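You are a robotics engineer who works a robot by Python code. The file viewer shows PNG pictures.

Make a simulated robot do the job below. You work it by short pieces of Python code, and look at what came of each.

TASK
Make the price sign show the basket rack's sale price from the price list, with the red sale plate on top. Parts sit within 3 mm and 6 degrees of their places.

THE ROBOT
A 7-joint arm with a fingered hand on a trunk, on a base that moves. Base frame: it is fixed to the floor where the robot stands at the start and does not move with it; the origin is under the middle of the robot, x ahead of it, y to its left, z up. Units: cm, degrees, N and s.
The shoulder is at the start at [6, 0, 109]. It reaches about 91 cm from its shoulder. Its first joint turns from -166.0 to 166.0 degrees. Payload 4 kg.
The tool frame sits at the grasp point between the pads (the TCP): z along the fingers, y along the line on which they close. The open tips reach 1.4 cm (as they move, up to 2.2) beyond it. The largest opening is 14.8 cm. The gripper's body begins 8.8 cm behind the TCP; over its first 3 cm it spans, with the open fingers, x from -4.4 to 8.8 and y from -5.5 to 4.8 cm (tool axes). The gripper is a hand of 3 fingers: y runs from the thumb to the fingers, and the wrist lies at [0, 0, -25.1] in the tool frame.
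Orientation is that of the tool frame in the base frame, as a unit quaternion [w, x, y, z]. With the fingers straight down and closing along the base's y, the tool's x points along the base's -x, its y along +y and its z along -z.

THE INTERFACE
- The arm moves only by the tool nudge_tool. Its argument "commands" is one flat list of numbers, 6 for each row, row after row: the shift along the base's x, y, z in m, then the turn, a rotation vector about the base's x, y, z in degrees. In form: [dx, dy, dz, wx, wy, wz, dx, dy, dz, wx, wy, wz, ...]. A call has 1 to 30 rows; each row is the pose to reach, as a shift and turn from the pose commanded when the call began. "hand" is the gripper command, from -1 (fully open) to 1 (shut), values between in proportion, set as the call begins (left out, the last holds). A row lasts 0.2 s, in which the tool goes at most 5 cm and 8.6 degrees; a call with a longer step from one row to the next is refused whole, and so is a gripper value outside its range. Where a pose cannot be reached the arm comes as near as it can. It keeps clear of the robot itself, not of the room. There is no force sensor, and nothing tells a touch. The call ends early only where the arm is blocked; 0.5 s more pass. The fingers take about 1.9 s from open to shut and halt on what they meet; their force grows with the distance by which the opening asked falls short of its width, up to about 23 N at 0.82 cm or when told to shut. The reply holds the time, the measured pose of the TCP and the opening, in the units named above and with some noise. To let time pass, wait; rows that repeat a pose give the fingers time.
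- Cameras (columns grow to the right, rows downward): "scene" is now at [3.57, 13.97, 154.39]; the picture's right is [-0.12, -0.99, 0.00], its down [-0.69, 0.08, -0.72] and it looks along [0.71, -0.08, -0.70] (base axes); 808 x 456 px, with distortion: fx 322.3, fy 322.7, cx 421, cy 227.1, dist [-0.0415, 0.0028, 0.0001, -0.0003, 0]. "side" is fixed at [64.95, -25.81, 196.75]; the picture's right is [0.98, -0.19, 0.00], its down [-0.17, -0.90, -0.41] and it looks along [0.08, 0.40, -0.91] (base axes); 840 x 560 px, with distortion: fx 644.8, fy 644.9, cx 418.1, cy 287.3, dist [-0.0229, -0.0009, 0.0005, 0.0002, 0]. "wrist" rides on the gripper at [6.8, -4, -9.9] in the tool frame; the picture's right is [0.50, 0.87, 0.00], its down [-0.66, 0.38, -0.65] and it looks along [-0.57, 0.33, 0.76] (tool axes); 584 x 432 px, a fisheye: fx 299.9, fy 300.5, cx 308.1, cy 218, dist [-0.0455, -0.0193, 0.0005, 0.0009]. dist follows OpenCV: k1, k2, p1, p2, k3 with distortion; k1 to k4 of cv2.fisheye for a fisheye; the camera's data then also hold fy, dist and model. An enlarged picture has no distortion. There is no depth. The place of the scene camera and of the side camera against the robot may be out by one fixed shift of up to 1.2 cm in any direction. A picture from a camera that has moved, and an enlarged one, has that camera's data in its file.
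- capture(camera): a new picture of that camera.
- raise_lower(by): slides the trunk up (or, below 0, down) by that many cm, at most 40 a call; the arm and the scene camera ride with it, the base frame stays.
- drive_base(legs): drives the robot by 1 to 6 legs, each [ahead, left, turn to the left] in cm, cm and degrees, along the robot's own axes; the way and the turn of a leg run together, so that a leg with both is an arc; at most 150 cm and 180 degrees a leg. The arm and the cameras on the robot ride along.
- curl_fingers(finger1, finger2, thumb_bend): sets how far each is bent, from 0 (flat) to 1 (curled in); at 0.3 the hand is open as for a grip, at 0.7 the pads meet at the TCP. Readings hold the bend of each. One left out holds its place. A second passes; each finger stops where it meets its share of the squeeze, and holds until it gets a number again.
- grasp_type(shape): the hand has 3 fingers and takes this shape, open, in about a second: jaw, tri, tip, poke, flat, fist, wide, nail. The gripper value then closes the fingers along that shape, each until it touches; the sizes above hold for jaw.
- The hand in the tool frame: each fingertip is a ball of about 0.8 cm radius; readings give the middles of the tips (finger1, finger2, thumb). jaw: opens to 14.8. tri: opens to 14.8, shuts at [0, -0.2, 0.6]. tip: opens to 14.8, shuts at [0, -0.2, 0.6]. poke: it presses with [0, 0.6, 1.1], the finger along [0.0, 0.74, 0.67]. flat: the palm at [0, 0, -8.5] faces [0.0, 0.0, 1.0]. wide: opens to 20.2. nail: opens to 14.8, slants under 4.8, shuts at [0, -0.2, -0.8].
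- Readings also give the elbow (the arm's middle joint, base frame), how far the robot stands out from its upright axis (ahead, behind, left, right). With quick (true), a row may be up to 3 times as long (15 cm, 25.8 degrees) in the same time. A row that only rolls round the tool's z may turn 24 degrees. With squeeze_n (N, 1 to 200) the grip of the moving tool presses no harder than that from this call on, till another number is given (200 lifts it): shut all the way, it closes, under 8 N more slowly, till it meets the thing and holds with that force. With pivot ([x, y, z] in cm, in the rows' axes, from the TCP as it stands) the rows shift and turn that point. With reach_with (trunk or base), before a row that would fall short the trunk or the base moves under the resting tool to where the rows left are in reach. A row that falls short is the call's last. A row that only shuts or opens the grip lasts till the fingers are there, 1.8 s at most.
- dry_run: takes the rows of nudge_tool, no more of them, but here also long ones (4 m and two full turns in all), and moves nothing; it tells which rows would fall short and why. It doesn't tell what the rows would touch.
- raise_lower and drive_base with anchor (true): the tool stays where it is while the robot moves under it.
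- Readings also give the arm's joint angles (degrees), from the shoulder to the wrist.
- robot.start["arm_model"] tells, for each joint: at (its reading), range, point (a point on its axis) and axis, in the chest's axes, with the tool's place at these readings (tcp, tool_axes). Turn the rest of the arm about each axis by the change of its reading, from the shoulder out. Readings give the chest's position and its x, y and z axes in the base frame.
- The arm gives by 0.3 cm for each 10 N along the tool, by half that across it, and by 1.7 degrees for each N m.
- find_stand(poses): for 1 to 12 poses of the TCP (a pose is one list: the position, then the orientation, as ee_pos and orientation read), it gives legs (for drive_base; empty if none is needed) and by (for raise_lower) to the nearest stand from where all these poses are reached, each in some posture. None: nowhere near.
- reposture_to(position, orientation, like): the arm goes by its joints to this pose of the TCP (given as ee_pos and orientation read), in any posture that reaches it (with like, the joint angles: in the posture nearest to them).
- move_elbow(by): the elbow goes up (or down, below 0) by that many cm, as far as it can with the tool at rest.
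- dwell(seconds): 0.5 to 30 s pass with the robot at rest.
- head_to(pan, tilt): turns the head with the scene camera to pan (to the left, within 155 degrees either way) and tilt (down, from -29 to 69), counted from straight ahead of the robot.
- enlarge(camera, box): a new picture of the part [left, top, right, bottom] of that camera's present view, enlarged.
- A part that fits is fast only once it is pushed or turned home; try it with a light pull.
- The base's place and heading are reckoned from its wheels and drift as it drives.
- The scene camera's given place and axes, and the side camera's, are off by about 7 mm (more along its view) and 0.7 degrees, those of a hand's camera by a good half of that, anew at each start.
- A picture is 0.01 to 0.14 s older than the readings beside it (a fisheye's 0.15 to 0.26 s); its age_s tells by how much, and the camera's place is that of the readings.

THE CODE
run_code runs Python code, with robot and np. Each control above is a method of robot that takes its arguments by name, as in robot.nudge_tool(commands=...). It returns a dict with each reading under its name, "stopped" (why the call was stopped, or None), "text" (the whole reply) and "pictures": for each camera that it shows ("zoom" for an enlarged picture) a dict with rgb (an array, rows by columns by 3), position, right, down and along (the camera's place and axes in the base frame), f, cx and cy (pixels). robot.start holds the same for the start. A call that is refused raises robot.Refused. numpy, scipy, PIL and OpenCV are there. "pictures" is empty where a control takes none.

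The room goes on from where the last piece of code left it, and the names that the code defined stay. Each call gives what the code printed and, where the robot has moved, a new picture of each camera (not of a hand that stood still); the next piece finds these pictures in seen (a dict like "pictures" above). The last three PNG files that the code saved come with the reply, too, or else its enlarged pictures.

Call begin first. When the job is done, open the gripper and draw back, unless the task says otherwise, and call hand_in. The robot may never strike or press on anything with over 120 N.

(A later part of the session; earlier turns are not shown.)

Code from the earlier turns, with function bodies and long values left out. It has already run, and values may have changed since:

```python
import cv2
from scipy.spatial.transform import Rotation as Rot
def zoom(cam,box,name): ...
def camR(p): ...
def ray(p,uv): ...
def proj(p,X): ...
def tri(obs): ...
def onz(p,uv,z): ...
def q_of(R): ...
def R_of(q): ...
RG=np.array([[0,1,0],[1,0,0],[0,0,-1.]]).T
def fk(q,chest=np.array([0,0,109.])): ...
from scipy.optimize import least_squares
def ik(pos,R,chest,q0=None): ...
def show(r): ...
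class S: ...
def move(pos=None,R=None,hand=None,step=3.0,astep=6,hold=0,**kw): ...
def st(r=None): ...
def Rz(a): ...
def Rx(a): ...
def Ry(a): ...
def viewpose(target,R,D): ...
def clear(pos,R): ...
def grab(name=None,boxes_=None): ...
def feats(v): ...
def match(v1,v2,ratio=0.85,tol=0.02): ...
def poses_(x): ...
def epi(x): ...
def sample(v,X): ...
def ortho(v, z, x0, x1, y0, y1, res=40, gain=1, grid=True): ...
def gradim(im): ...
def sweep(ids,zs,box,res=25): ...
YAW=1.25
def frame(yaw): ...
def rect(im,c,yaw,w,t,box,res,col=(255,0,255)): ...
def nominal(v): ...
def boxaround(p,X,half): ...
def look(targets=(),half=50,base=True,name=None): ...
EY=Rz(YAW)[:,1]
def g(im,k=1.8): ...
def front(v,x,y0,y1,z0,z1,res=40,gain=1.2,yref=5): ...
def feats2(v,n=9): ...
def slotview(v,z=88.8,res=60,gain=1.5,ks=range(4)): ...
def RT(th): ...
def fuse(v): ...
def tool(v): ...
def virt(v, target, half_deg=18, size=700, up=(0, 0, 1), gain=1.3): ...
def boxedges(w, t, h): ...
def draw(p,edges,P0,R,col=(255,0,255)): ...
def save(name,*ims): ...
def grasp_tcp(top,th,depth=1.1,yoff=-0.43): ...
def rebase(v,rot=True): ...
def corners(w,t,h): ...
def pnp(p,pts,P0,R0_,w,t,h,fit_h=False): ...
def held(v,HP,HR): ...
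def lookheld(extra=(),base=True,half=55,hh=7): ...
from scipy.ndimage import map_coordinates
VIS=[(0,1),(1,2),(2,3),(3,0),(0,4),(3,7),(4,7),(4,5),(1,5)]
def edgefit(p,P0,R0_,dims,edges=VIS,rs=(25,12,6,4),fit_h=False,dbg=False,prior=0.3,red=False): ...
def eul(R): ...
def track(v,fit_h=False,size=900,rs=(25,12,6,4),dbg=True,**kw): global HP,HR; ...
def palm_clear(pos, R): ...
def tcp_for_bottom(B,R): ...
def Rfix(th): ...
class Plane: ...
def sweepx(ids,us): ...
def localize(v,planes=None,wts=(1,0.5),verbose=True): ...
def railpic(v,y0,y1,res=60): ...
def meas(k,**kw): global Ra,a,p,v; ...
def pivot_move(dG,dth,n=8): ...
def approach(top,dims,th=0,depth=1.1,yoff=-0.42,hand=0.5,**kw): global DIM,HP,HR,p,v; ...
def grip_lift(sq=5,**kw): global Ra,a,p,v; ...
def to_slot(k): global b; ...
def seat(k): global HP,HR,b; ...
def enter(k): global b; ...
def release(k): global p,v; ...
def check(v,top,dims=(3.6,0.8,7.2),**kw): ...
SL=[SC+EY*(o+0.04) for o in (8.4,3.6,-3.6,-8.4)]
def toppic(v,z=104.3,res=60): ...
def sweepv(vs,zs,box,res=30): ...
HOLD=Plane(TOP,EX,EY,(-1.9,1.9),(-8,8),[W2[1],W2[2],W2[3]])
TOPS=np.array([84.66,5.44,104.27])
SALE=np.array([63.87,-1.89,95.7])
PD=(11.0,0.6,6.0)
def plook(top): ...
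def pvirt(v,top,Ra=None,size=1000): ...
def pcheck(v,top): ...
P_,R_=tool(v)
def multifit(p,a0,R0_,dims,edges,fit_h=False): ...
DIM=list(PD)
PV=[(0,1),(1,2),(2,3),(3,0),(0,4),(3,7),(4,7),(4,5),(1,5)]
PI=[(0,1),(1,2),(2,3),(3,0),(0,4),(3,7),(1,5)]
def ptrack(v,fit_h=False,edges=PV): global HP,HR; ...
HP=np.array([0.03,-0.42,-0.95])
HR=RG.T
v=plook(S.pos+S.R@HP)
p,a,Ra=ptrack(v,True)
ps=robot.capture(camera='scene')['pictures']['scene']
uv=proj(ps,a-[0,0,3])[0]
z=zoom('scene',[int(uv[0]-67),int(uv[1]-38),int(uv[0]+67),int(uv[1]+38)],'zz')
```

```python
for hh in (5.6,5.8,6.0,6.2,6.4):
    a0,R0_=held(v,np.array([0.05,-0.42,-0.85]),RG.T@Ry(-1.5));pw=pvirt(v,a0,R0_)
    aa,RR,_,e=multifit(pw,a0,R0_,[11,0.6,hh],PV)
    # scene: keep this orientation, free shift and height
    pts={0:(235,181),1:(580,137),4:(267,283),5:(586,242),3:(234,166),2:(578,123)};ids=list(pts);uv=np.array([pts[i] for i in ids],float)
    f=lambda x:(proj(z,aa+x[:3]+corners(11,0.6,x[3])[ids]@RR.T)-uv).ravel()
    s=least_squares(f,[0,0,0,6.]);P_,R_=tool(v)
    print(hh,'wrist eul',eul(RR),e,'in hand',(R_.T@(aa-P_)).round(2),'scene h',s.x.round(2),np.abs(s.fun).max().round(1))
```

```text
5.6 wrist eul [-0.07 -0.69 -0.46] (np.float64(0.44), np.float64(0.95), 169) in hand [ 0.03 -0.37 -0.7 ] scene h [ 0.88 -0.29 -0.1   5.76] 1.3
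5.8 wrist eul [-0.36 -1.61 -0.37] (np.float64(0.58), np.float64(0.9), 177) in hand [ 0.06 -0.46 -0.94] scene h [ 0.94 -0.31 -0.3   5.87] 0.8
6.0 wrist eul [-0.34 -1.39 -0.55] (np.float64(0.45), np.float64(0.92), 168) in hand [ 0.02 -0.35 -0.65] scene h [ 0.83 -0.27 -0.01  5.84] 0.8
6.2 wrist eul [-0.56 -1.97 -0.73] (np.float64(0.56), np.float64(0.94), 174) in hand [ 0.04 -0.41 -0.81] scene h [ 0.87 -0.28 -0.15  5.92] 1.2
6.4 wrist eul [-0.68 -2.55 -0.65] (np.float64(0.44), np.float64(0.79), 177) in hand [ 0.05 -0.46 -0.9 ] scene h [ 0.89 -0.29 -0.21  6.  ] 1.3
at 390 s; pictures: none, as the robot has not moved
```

```python
import inspect
DIM=[11.0,0.6,5.9]
def edgefit(p,P0,R0_,dims,edges=VIS,rs=(25,12,6,4),fit_h=False,dbg=False,prior=0.3,red=False):
    w,t,h=dims
    if '_L' not in p: p['_L']=np.log(cv2.GaussianBlur(p['rgb'].astype(np.float32),(0,0),1.2)+15)
    L=p['_L'];P_,R_=P0.copy(),R0_.copy()
    for r in rs:
        C=corners(w,t,h);rows=[]
        for i,j in edges:
            a,b=proj(p,P_+C[[i,j]]@R_.T);Ln=np.linalg.norm(b-a);n=np.array([-(b-a)[1],(b-a)[0]])/Ln;tt=(b-a)/Ln
            short=Ln<90
            for s in np.linspace(0.2 if short else 0.06,0.8 if short else 0.94,max(12 if red else 5,int(Ln/(22 if red else 14)))):
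                q=a+(b-a)*s;o=np.arange(-r-3,r+3.01,0.5)
                pts=q+o[:,None,None]*n+np.arange(-3,4,1.5)[None,:,None]*tt
                if pts.min()<1 or pts.max()>L.shape[0]-2:continue
                prof=np.stack([map_coordinates(L[...,c],[pts[...,1],pts[...,0]],order=1).mean(1) for c in range(3)],1)
                gr=np.linalg.norm(prof[4:]-prof[:-4],axis=1);oo=o[2:-2];col=np.exp(prof)-15
                if red: tc=(col[:,0]>1.7*col[:,1])&(col[:,0]>1.7*col[:,2])&(col[:,0]>50)
                else: tc=(col[:,2]<col[:,0]*1.02)&(col[:,2]>col[:,0]*0.68)&(col[:,0]>70)
                k=np.arange(len(gr));near=tc[np.clip(k+2-7,0,len(tc)-1)]|tc[np.clip(k+2+7,0,len(tc)-1)]
                sc=np.minimum(gr,0.25+0.1*gr)*near*np.exp(-0.5*(oo/(r*0.8))**2)
                loc=np.r_[False,(gr[1:-1]>=gr[:-2])&(gr[1:-1]>=gr[2:]),False];sc=sc*loc;k=sc.argmax()
                if sc[k]>0.025: rows.append((i,j,q+oo[k]*n))
        I=np.array([a[0] for a in rows]);J=np.array([a[1] for a in rows]);Q=np.array([a[2] for a in rows])
        def res(x):
            R=Rot.from_rotvec(x[3:6]).as_matrix()@R_;uv=proj(p,P_+x[:3]+corners(w,t,h+x[6])@R.T)
            d=uv[J]-uv[I];d/=np.linalg.norm(d,axis=1)[:,None];e=Q-uv[I]
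            return np.r_[d[:,0]*e[:,1]-d[:,1]*e[:,0],x[6]*(1 if fit_h else 1e3),(P_+x[:3]-P0)*prior]
        s=least_squares(res,np.zeros(7),loss='cauchy',f_scale=max(0.9,r/5));x=s.x
        P_=P_+x[:3];R_=Rot.from_rotvec(x[3:6]).as_matrix()@R_;h+=x[6]
    e=np.abs(s.fun[:len(Q)])
    if dbg:
        for q,ee in zip(Q,e): cv2.circle(p['rgb'],tuple(np.round(q).astype(int)),2,(0,255,0) if ee<1.5 else (255,255,0),-1)
    return P_,R_,h,(np.median(e).round(2),(e<1.5).mean().round(2),len(e))
HP=np.array([0.06,-0.46,-0.94]);HR=RG.T@Ry(-1.6)@Rx(-0.3)
p,a,Ra=ptrack(v);save('b.png',p['rgb'])
Rp=Rz(YAW)@HR.T
print(eul(Rp@HR),tcp_for_bottom(TOPS+[0,0,1.5],Rp),ik(tcp_for_bottom(TOPS+[0,0,3],Rp),Rp,np.array(S.last['chest position']),S.last['joint angles']))
```

```text
top [ 59.64  19.95 111.07] bottom [ 59.85  19.91 105.18] eul [-0.42 -2.   -0.28] | in hand [ 0.07 -0.49 -1.02] [-0.38 -1.92 -0.17] h 5.9 (np.float64(0.51), np.float64(0.92), 151)
[ 0.  0. -0.] [ 85.122   5.39  110.636] (array([-2.2, 56.7,  0.2, 26.6,  0.2, 98.6,  1. ]), np.float64(0.0))
at 390 s; pictures: b.png
```

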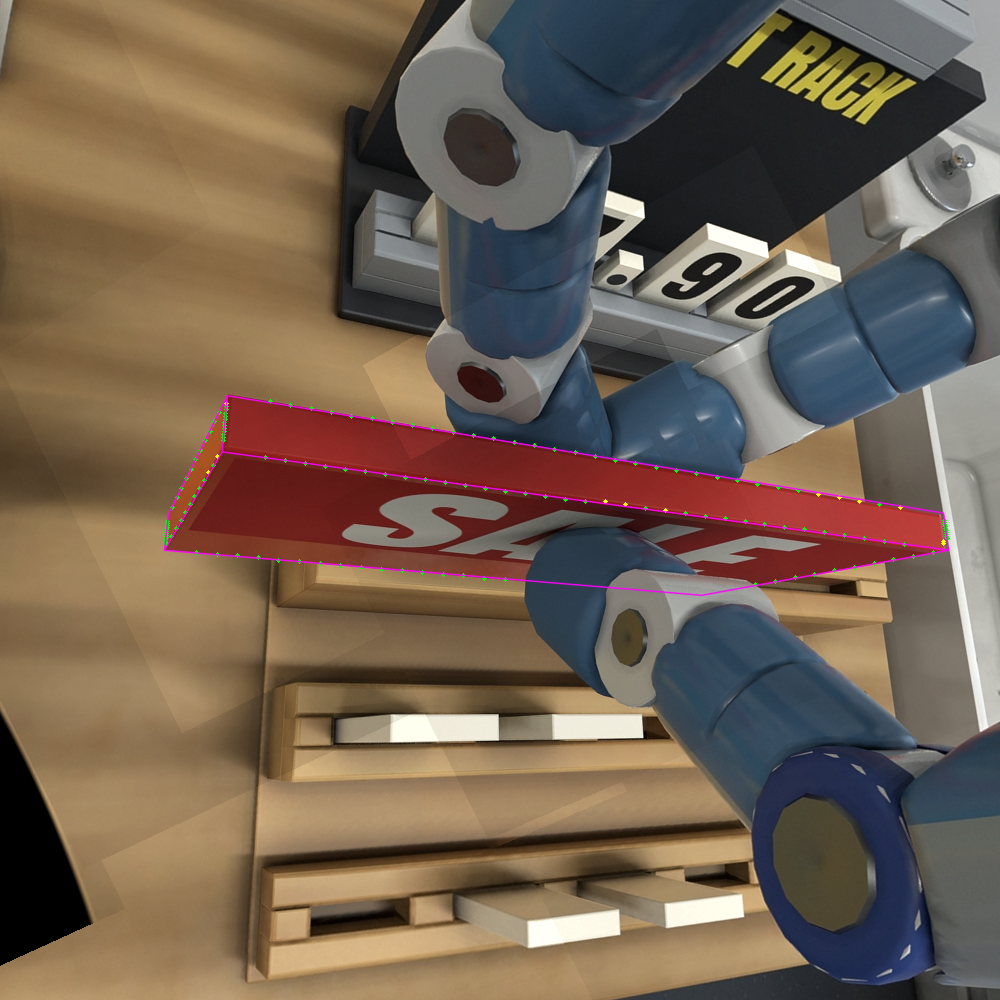

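```python
R0f=Rfix(0)
def pmeas(edges=PV):
    global v,p,a,Ra
    top=S.pos+S.R@HP
    v=fuse(look([top+EY*4.5,top-EY*3.5,TOPS+EY*6,TOPS+EY*2,TOPS-EY*5],half=65));localize(v,planes=(HOLD,),wts=(1,))
    p,a,Ra=ptrack(v,edges=edges);b=a-Ra[:,2]*DIM[2]
    print('  bottom-slot',(Rz(-YAW)@(b-TOPS)).round(2),'left end',(Rz(-YAW)@(b+Ra[:,1]*5.5-TOPS-EY*5.5)).round(2),'right end',(Rz(-YAW)@(b-Ra[:,1]*5.5-TOPS+EY*5.5)).round(2),'top',(Rz(-YAW)@(a-TOPS)).round(2),'open',S.last['opening'])
    draw(p,boxedges(11.12,0.72,0)[:4],TOPS,Rz(YAW),(0,255,255));return b
move([72,8,112.5],R0f,step=2)
move(tcp_for_bottom(TOPS+[0,0,2.8],R0f),R0f,step=1.5);st()
move(tcp_for_bottom(TOPS+[0,0,1.3],R0f),R0f,step=0.5);b=pmeas();st()
def toppic(v,z=104.3,res=60):
    box=(82.3,86.6,-3.5,14.5);im=ortho(v,z,*box,res=res,gain=1.3);return rect(im,TOPS,YAW,11.12,0.72,box,res)
save('a.png',p['rgb']);save('b.png',toppic(v))
```

```text
pos [84.94, 5.37, 112.16] err [-0.02 -0.02  0.21] rot err [ 0.1   0.16 -0.13] open 0.62 tips [[0.52, 0.57, 0.5], [-0.59, 0.47, 0.52], [0.02, -1.36, 0.55]] q [-8.5, 52.0, -18.9, 37.1, 15.3, 92.5, -4.2] chest [18.17, 2.78, 114.32]
camera shift [ 0.001 -0.033  0.001] [array([0.66, 0.75], dtype=float32)]
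top [ 84.42   5.41 111.54] bottom [ 84.62   5.45 105.64] eul [ 0.27 -1.89 -0.45] | in hand [ 0.06 -0.48 -0.96] [-0.17 -1.86 -0.36] h 5.9 (np.float64(0.49), np.float64(0.93), 152)
  bottom-slot [-0.04  0.01  1.37] left end [-0.    0.01  1.4 ] right end [-0.09  0.01  1.34] top [-0.24 -0.02  7.27] open 0.62
pos [84.93, 5.45, 110.53] err [-0.03  0.06  0.08] rot err [ 0.1  -0.   -0.29] open 0.62 tips [[0.52, 0.57, 0.5], [-0.59, 0.47, 0.52], [0.02, -1.36, 0.55]] q [-9.2, 51.2, -18.9, 41.6, 15.1, 88.8, -4.6] chest [18.21, 2.78, 114.31]
at 396 s; pictures: scene, wrist, side, a.png, b.png
```

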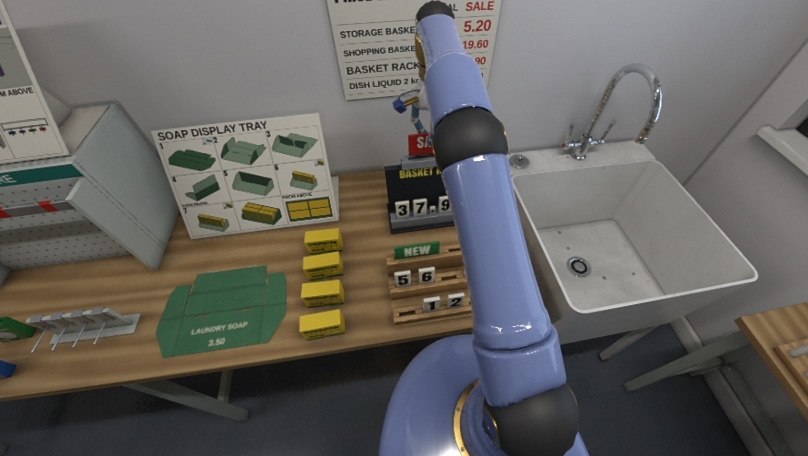

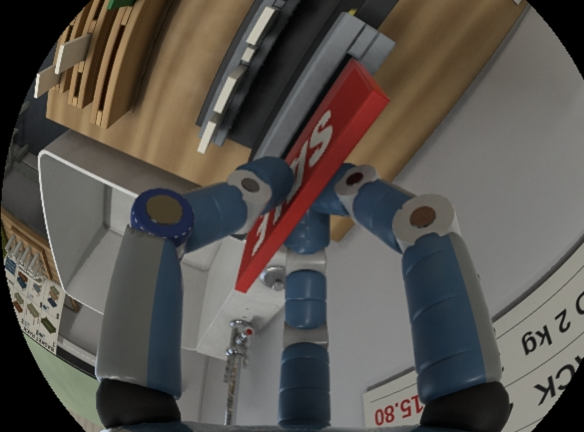

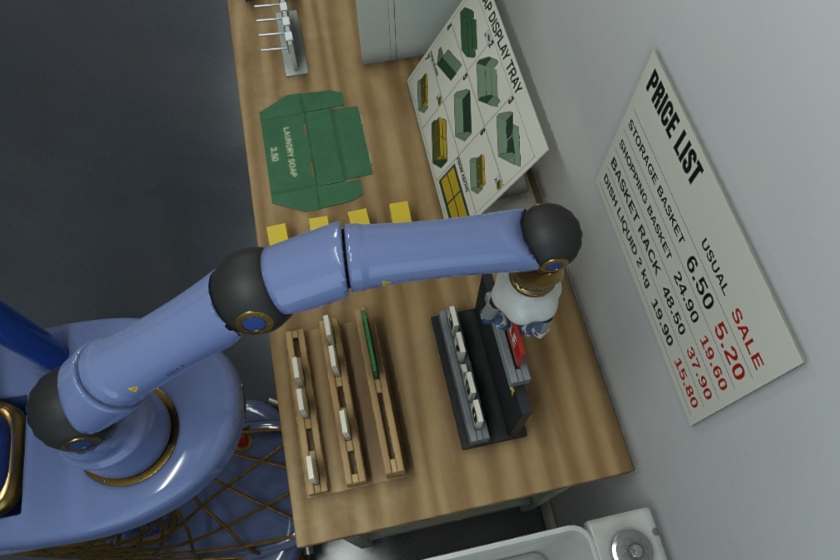

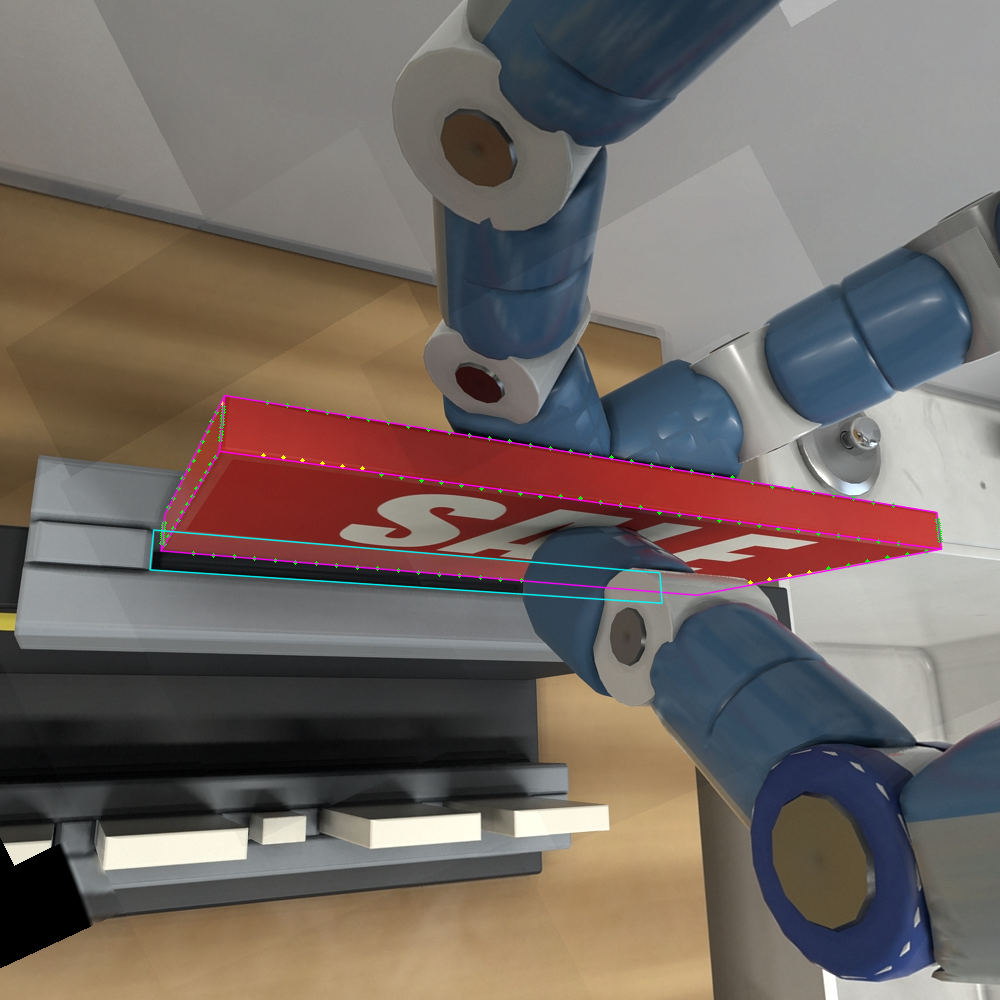

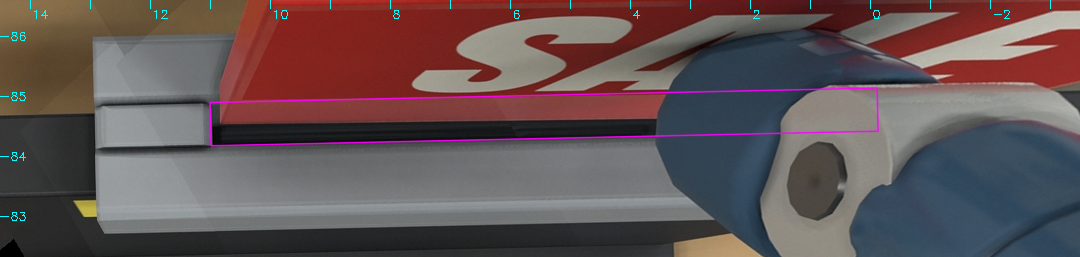

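```python
move(S.pos+(TOPS+[0,0,0.7]-b),Rz(0.45)@Rx(-0.2)@S.R,step=0.3);b=pmeas()
move(S.pos+(TOPS+[-0.01,0,0.25]-b),step=0.2);b=pmeas();st()
save('a.png',p['rgb']);save('b.png',toppic(v))
```

```text
camera shift [ 0.061 -0.     0.022] [array([0.74, 0.66], dtype=float32)]
top [ 84.45   5.37 110.75] bottom [ 84.64   5.39 104.85] eul [ 0.18 -1.88  0.04] | in hand [ 0.06 -0.48 -0.95] [-0.17 -1.78 -0.37] h 5.9 (np.float64(0.5), np.float64(0.93), 152)
  bottom-slot [-0.02 -0.05  0.58] left end [-0.03 -0.05  0.6 ] right end [-0.02 -0.05  0.56] top [-0.22 -0.07  6.48] open 0.62
camera shift [-0.111 -0.04   0.058] [array([0.47, 0.58], dtype=float32)]
top [ 84.47   5.39 110.48] bottom [ 84.66   5.43 104.58] eul [ 0.34 -1.89  0.08] | in hand [ 0.06 -0.48 -0.95] [-0.17 -1.84 -0.36] h 5.9 (np.float64(0.52), np.float64(0.93), 152)
  bottom-slot [-0.   -0.01  0.31] left end [-0.01 -0.01  0.35] right end [ 0.01 -0.01  0.28] top [-0.19 -0.04  6.21] open 0.62
pos [85.02, 5.25, 109.42] err [ 0.01 -0.18 -0.03] rot err [ 0.22 -0.08 -0.25] open 0.62 tips [[0.52, 0.57, 0.5], [-0.59, 0.47, 0.52], [0.02, -1.36, 0.55]] q [-9.4, 51.0, -18.7, 43.6, 15.0, 86.9, -5.3] chest [18.21, 2.78, 114.31]
at 400 s; pictures: scene, wrist, side, a.png, b.png
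```

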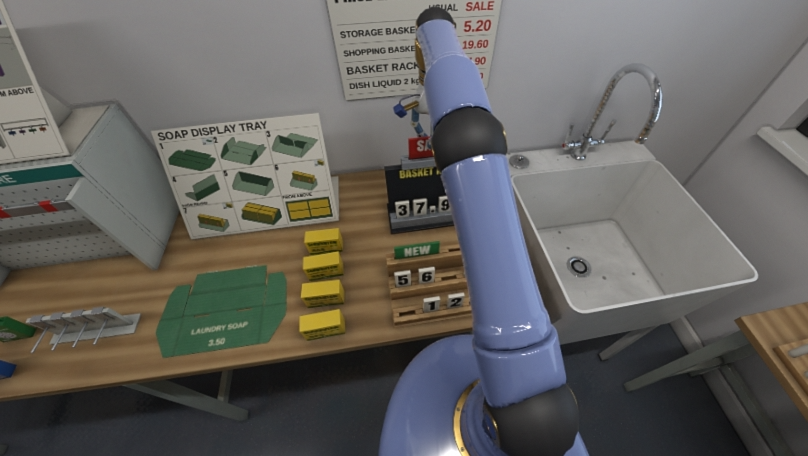

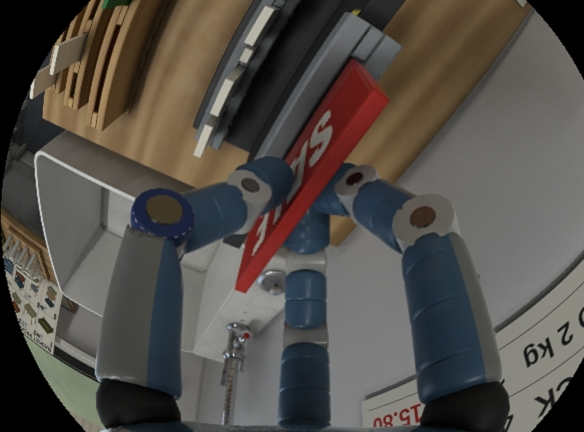

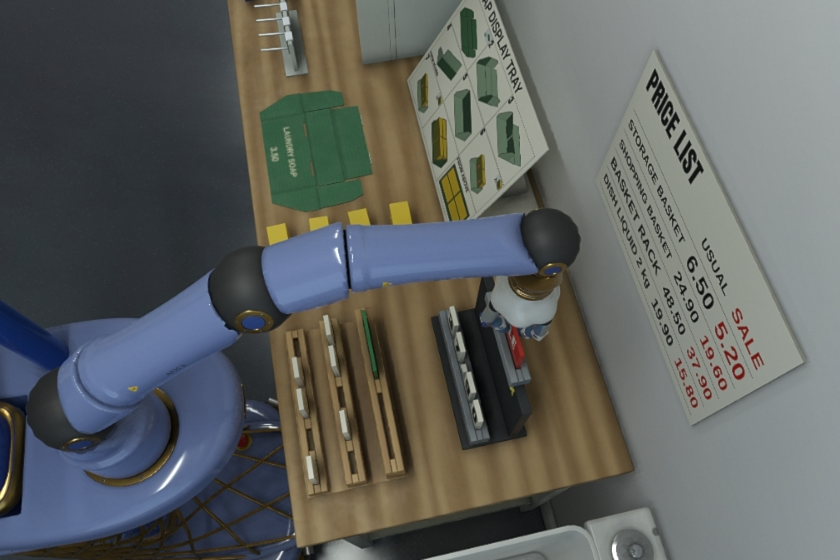

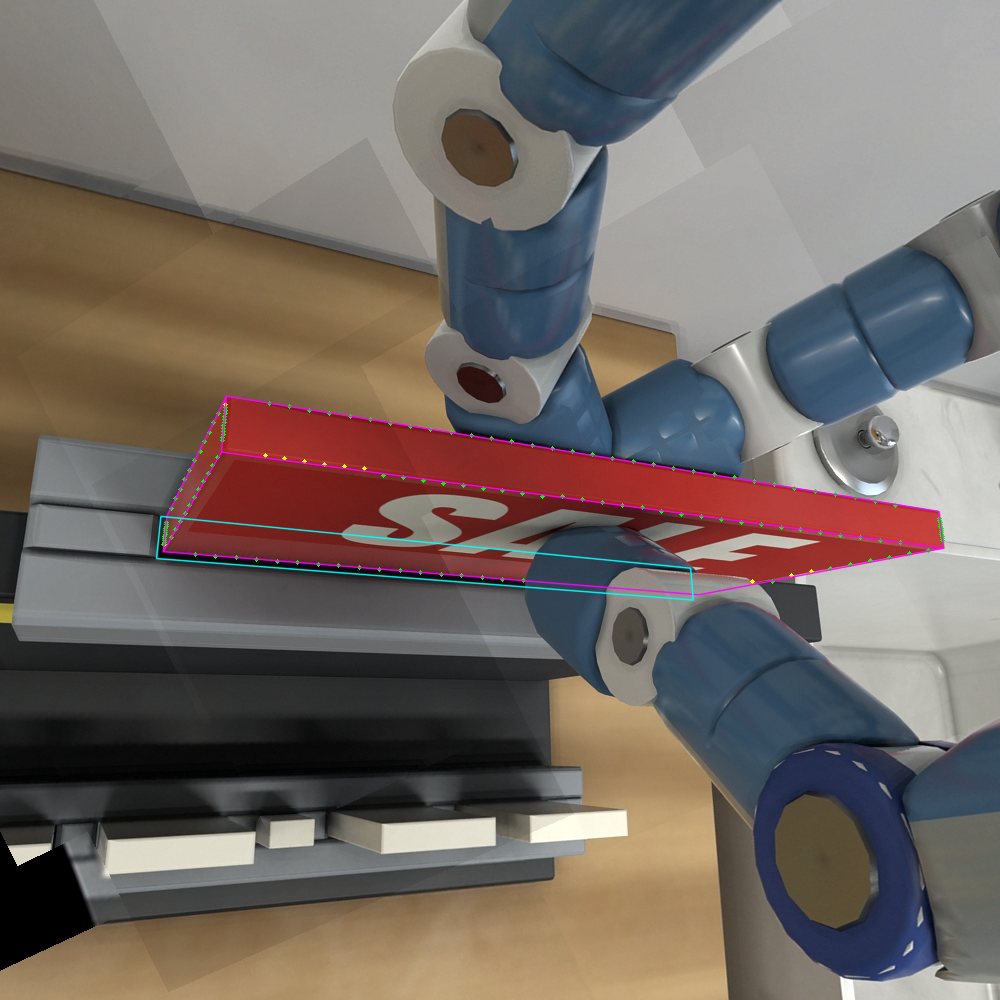

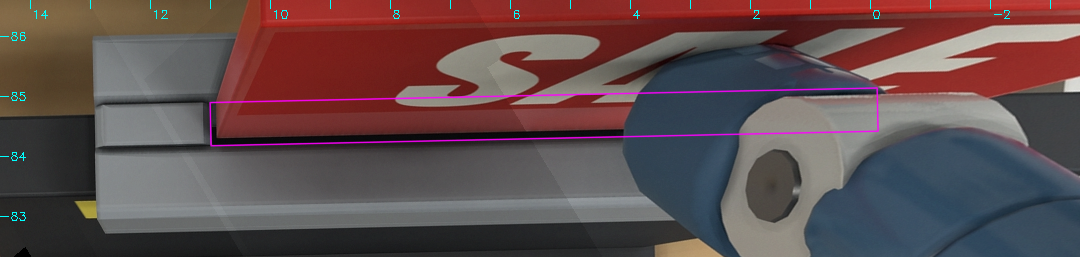

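```python
move(S.pos+[0.02,0.02,-0.8],step=0.13);b=pmeas(PI);st()
save('a.png',p['rgb'])
```

```text
camera shift [ 0.006  0.036 -0.03 ] [array([0.43, 0.76], dtype=float32)]
top [ 84.53   5.35 109.48] bottom [ 84.82   5.35 103.58] eul [-0.09 -2.75 -0.09] | in hand [ 0.03 -0.46 -0.9 ] [-0.08 -2.82 -0.63] h 5.9 (np.float64(0.48), np.float64(0.93), 122)
  bottom-slot [ 0.16 -0.09 -0.69] left end [ 0.16 -0.09 -0.7 ] right end [ 0.15 -0.09 -0.68] top [-0.13 -0.08  5.21] open 0.62
pos [85.07, 5.26, 108.6] err [ 0.04 -0.19 -0.05] rot err [-0.18 -0.01 -0.09] open 0.62 tips [[0.52, 0.57, 0.5], [-0.59, 0.47, 0.52], [0.02, -1.36, 0.55]] q [-9.8, 51.2, -18.8, 44.9, 14.6, 85.6, -5.3] chest [18.21, 2.79, 114.31]
at 403 s; pictures: scene, wrist, side, a.png
```

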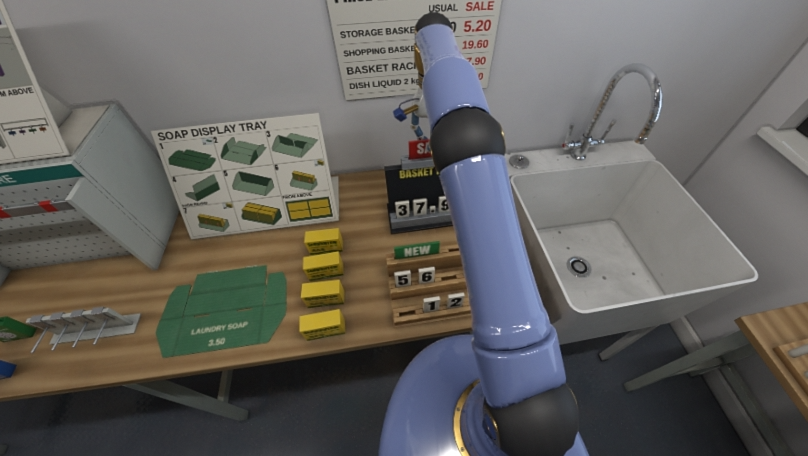

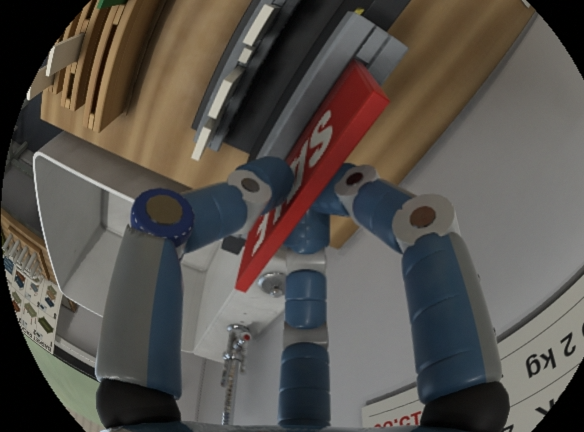

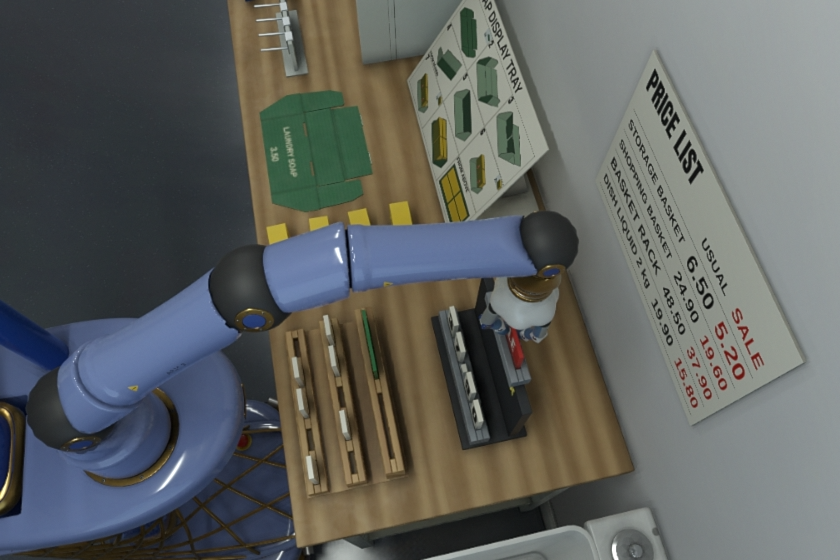

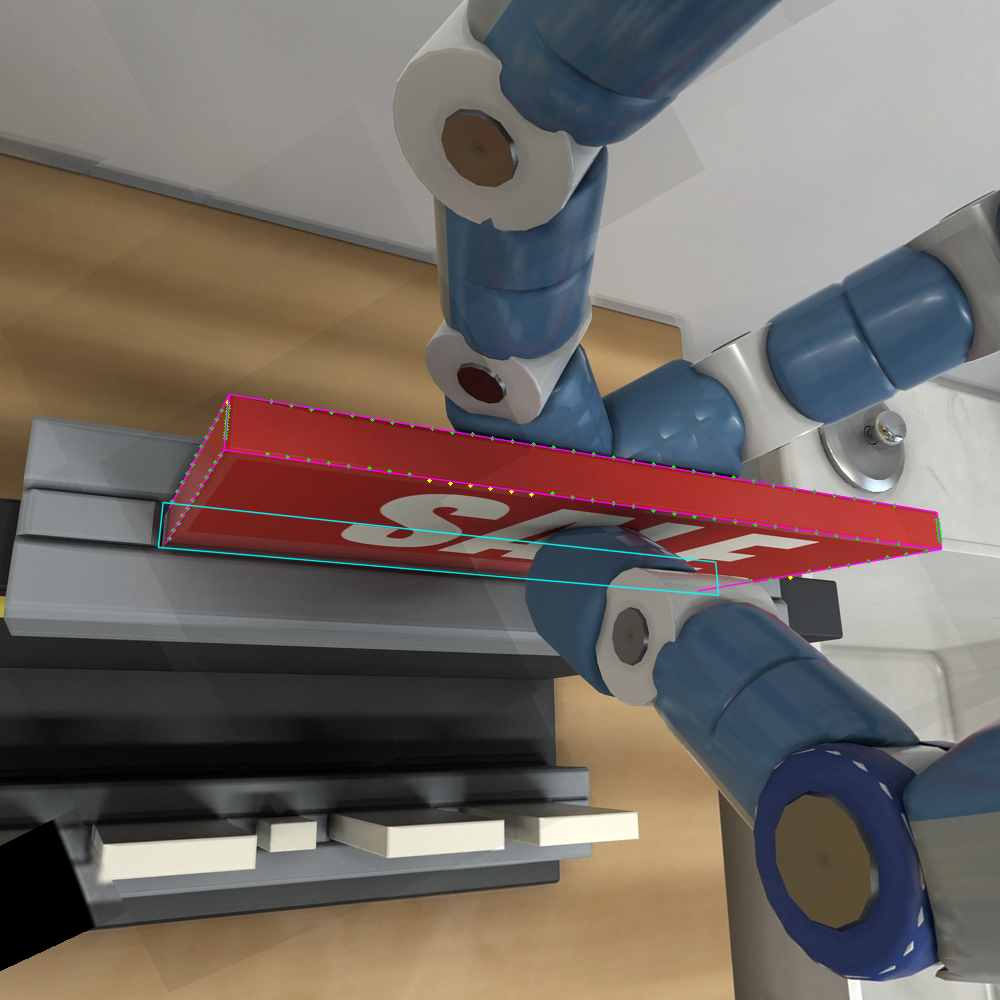

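```python
move(S.pos+[0.13,0.04,-0.65],step=0.13);b=pmeas(PI);st()
move(S.pos+[0,0,-0.25],step=0.13);b=pmeas(PI);st()
save('a.png',p['rgb'])
```

```text
camera shift [ 0.041 -0.031 -0.029] [array([0.46, 0.73], dtype=float32)]
top [ 84.64   5.47 108.85] bottom [ 84.8    5.4  102.95] eul [-0.73 -1.49 -0.16] | in hand [ 0.05 -0.42 -0.89] [-0.67 -1.56 -0.65] h 5.9 (np.float64(0.35), np.float64(0.96), 122)
  bottom-slot [ 0.14 -0.04 -1.32] left end [ 0.16 -0.04 -1.39] right end [ 0.12 -0.04 -1.25] top [-0.01  0.03  4.58] open 0.62
pos [84.99, 5.44, 108.01] err [-0.17 -0.05  0.01] rot err [-0.18 -0.01 -0.09] open 0.62 tips [[0.52, 0.57, 0.5], [-0.59, 0.47, 0.52], [0.02, -1.36, 0.55]] q [-9.9, 51.6, -18.7, 45.4, 14.6, 84.8, -5.3] chest [18.21, 2.78, 114.31]
camera shift [-0.06  -0.033 -0.028] [array([0.44, 0.66], dtype=float32)]
top [ 84.69   5.47 108.61] bottom [ 84.82   5.42 102.71] eul [-0.47 -1.28 -0.28] | in hand [ 0.04 -0.41 -0.89] [-0.41 -1.32 -0.7 ] h 5.9 (np.float64(0.46), np.float64(0.95), 122)
  bottom-slot [ 0.16 -0.02 -1.56] left end [ 0.19 -0.02 -1.6 ] right end [ 0.13 -0.02 -1.51] top [0.03 0.03 4.34] open 0.62
pos [85.12, 5.54, 107.72] err [-0.04  0.05 -0.03] rot err [-0.18 -0.01 -0.09] open 0.62 tips [[0.52, 0.57, 0.5], [-0.59, 0.47, 0.52], [0.02, -1.36, 0.55]] q [-9.9, 51.6, -18.7, 45.7, 14.6, 84.5, -5.3] chest [18.21, 2.78, 114.31]
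at 408 s; pictures: scene, wrist, side, a.png
```

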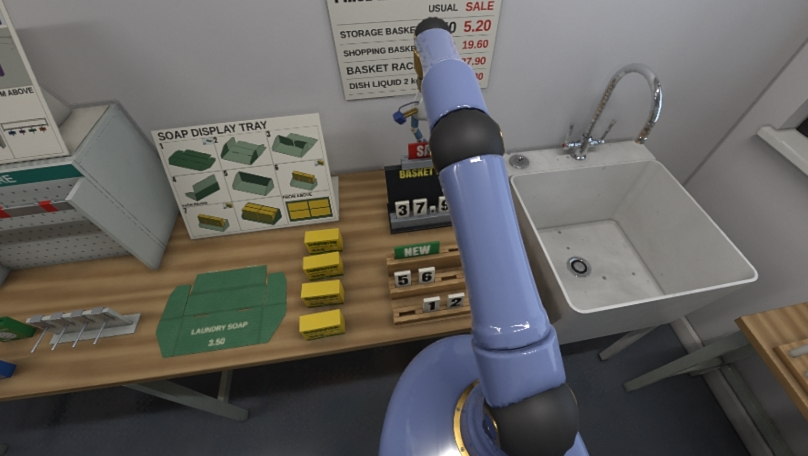

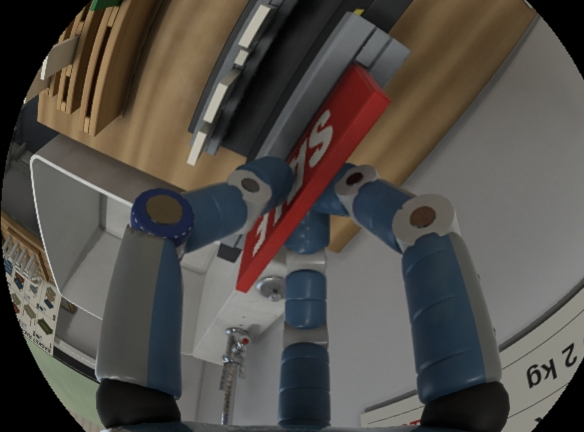

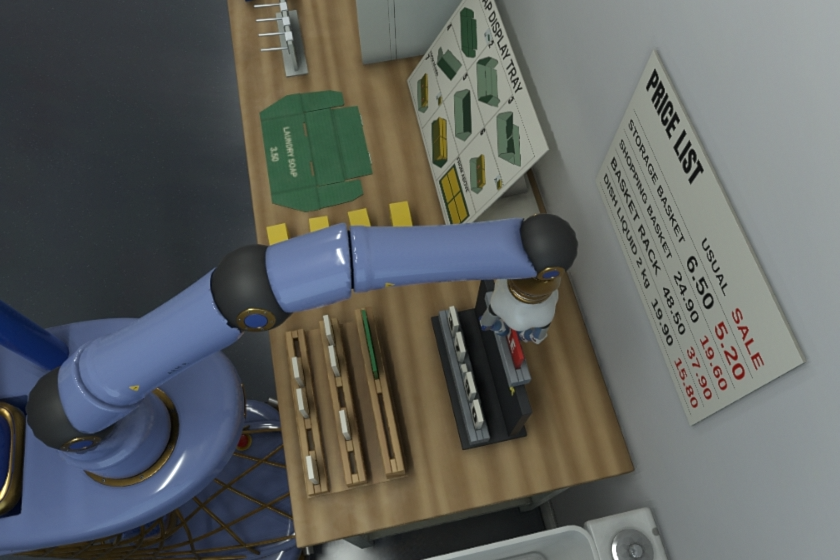

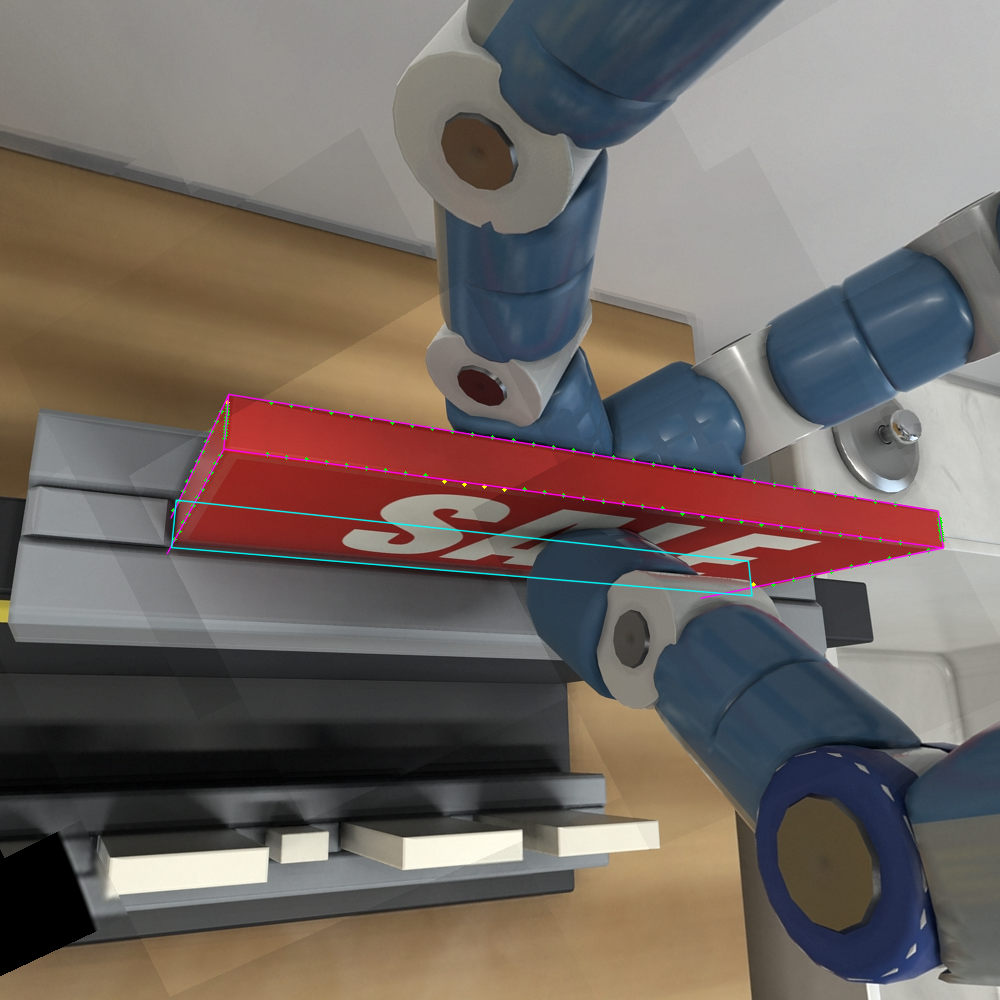

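```python
move(S.pos+[0,0,-0.2],step=0.1);b=pmeas(PI);st()
```

```text
camera shift [-0.055  0.036 -0.056] [array([0.46, 0.67], dtype=float32)]
top [ 84.68   5.45 108.59] bottom [ 84.82   5.41 102.69] eul [-0.43 -1.36 -0.18] | in hand [ 0.03 -0.41 -0.93] [-0.38 -1.41 -0.71] h 5.9 (np.float64(0.32), np.float64(0.96), 122)
  bottom-slot [ 0.16 -0.03 -1.58] left end [ 0.18 -0.03 -1.62] right end [ 0.14 -0.03 -1.54] top [0.02 0.01 4.32] open 0.62
pos [85.09, 5.32, 107.7] err [-0.07 -0.17  0.15] rot err [-0.18 -0.01 -0.09] open 0.62 tips [[0.52, 0.57, 0.5], [-0.59, 0.47, 0.52], [0.02, -1.36, 0.55]] q [-9.9, 51.7, -18.7, 45.8, 14.6, 84.3, -5.3] chest [18.18, 2.78, 114.32]
at 410 s; pictures: scene, wrist, side, 1589_zoom.png, 1590_zoom.png, 1591_zoom.png
```

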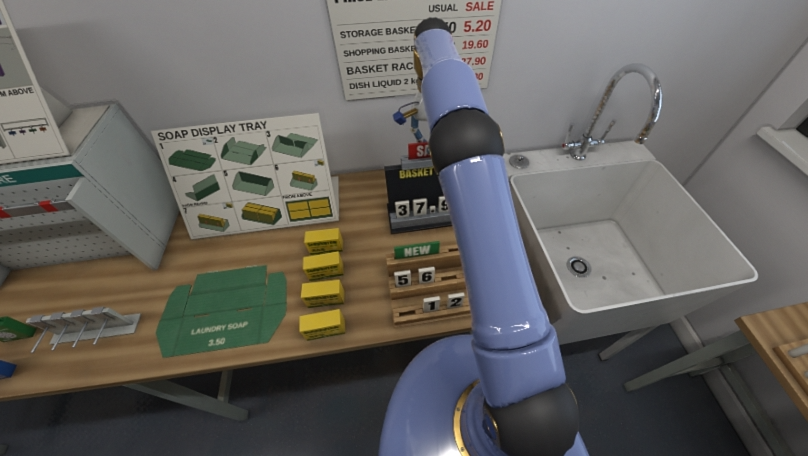

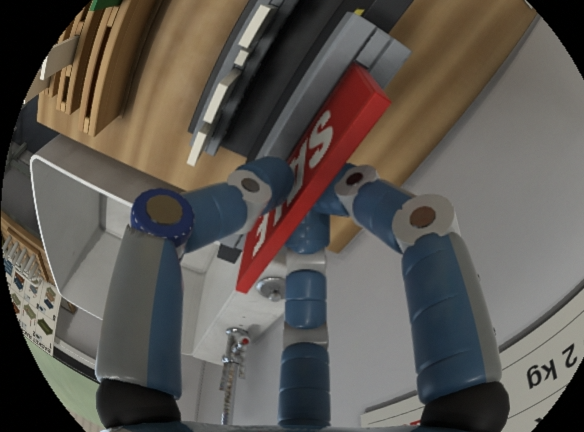

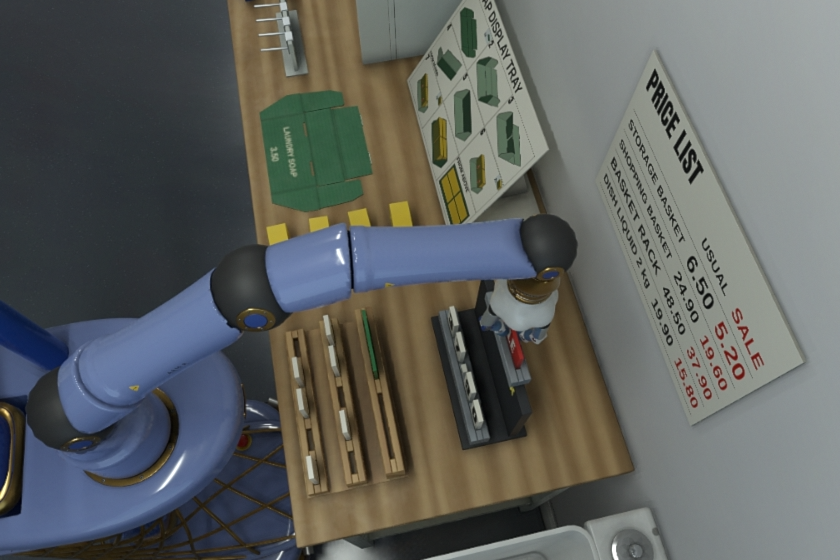

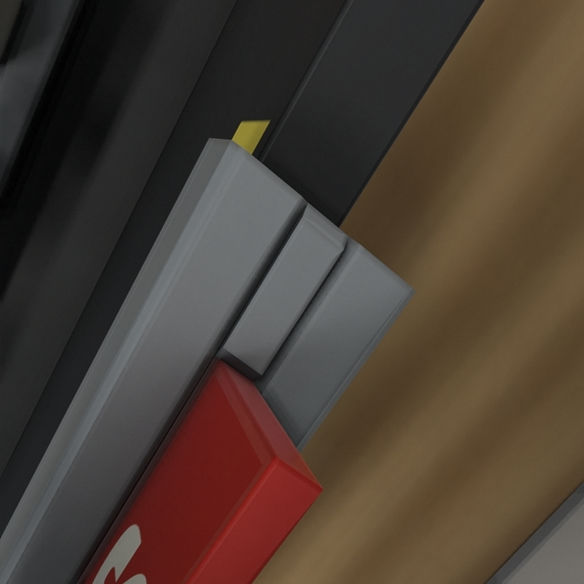

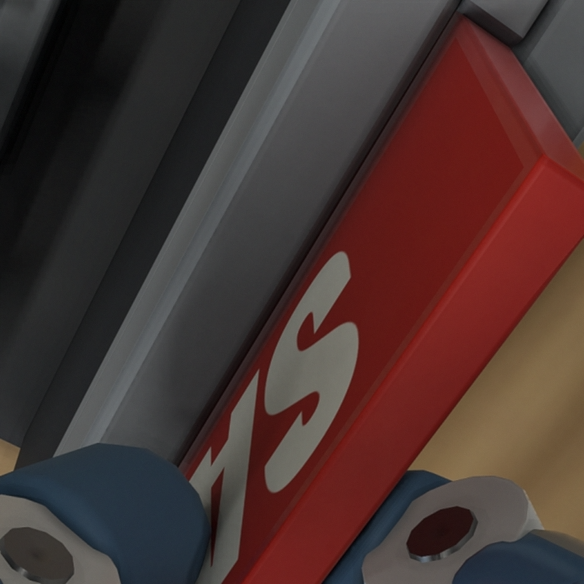

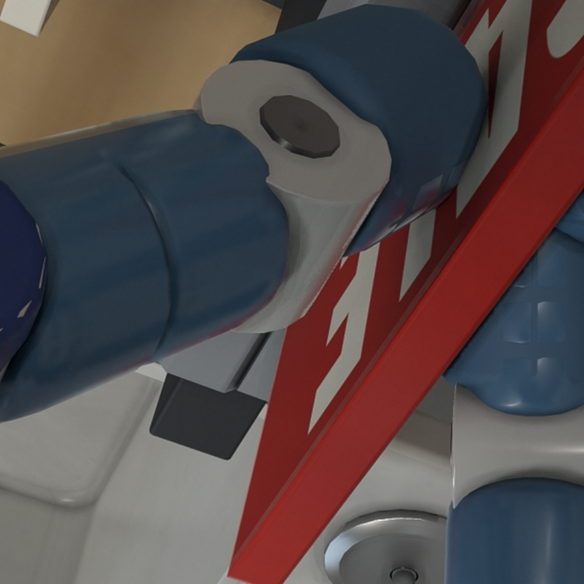

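```python
move(S.pos+[0,0,0.12]);move(hand=0.5,hold=6);st()
move(S.pos+[0,0,4],step=0.5);st()
move(S.pos+[-9,0,1],step=1.5)
move([66,5,113],RT(0));move(hand=-1,hold=8)
F=[]
tg=[s+[0,0,4] for s in SL]+[TOPS+EY*4+[0,0,2],TOPS-EY*4+[0,0,2]]
for pp,R in [([68,5,113],Rz(60)@RT(0)),([70,15,114],RT(0)),([68,-4,113],Rz(90)@RT(0)),([64,5,104],Ry(-15)@Rz(60)@RT(0))]:
    print(round(clear(np.array(pp),R),1));move(pp,R);F.append(fuse(look(tg,half=50)));localize(F[-1])
save('a.png',virt(F[3],np.array([81,5.3,97]),half_deg=30,size=1000)['rgb'])
```

```text
pos [85.11, 5.33, 107.67] err [-0.05 -0.16  0.  ] rot err [-0.18 -0.01 -0.09] open 3.7 tips [[2.35, 1.29, 0.58], [-2.32, 1.28, 0.63], [-0.05, -2.78, 0.63]] q [-9.9, 51.6, -18.7, 45.8, 14.6, 84.3, -5.3] chest [18.21, 2.78, 114.31]
pos [85.08, 5.44, 111.73] err [-0.08 -0.05  0.06] rot err [-0.18 -0.01 -0.09] open 3.7 tips [[2.35, 1.29, 0.58], [-2.32, 1.28, 0.63], [-0.05, -2.78, 0.63]] q [-8.6, 52.2, -18.4, 37.3, 14.5, 91.9, -4.3] chest [18.19, 2.79, 114.31]
8.8
camera shift [ 0.074 -0.074 -0.073] [array([0.63, 0.04], dtype=float32), array([0.88, 0.96], dtype=float32)]
6.1
camera shift [ 0.004 -0.167  0.   ] [array([0.61, 0.07], dtype=float32), array([0.85, 0.96], dtype=float32)]
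9.5
camera shift [ 0.082  0.067 -0.088] [array([0.58, 0.34], dtype=float32), array([0.86, 0.91], dtype=float32)]
4.8
camera shift [ 0.048 -0.021  0.018] [array([ 0.51, -0.04], dtype=float32), array([0.94, 0.95], dtype=float32)]
at 435 s; pictures: scene, wrist, side, a.png
```

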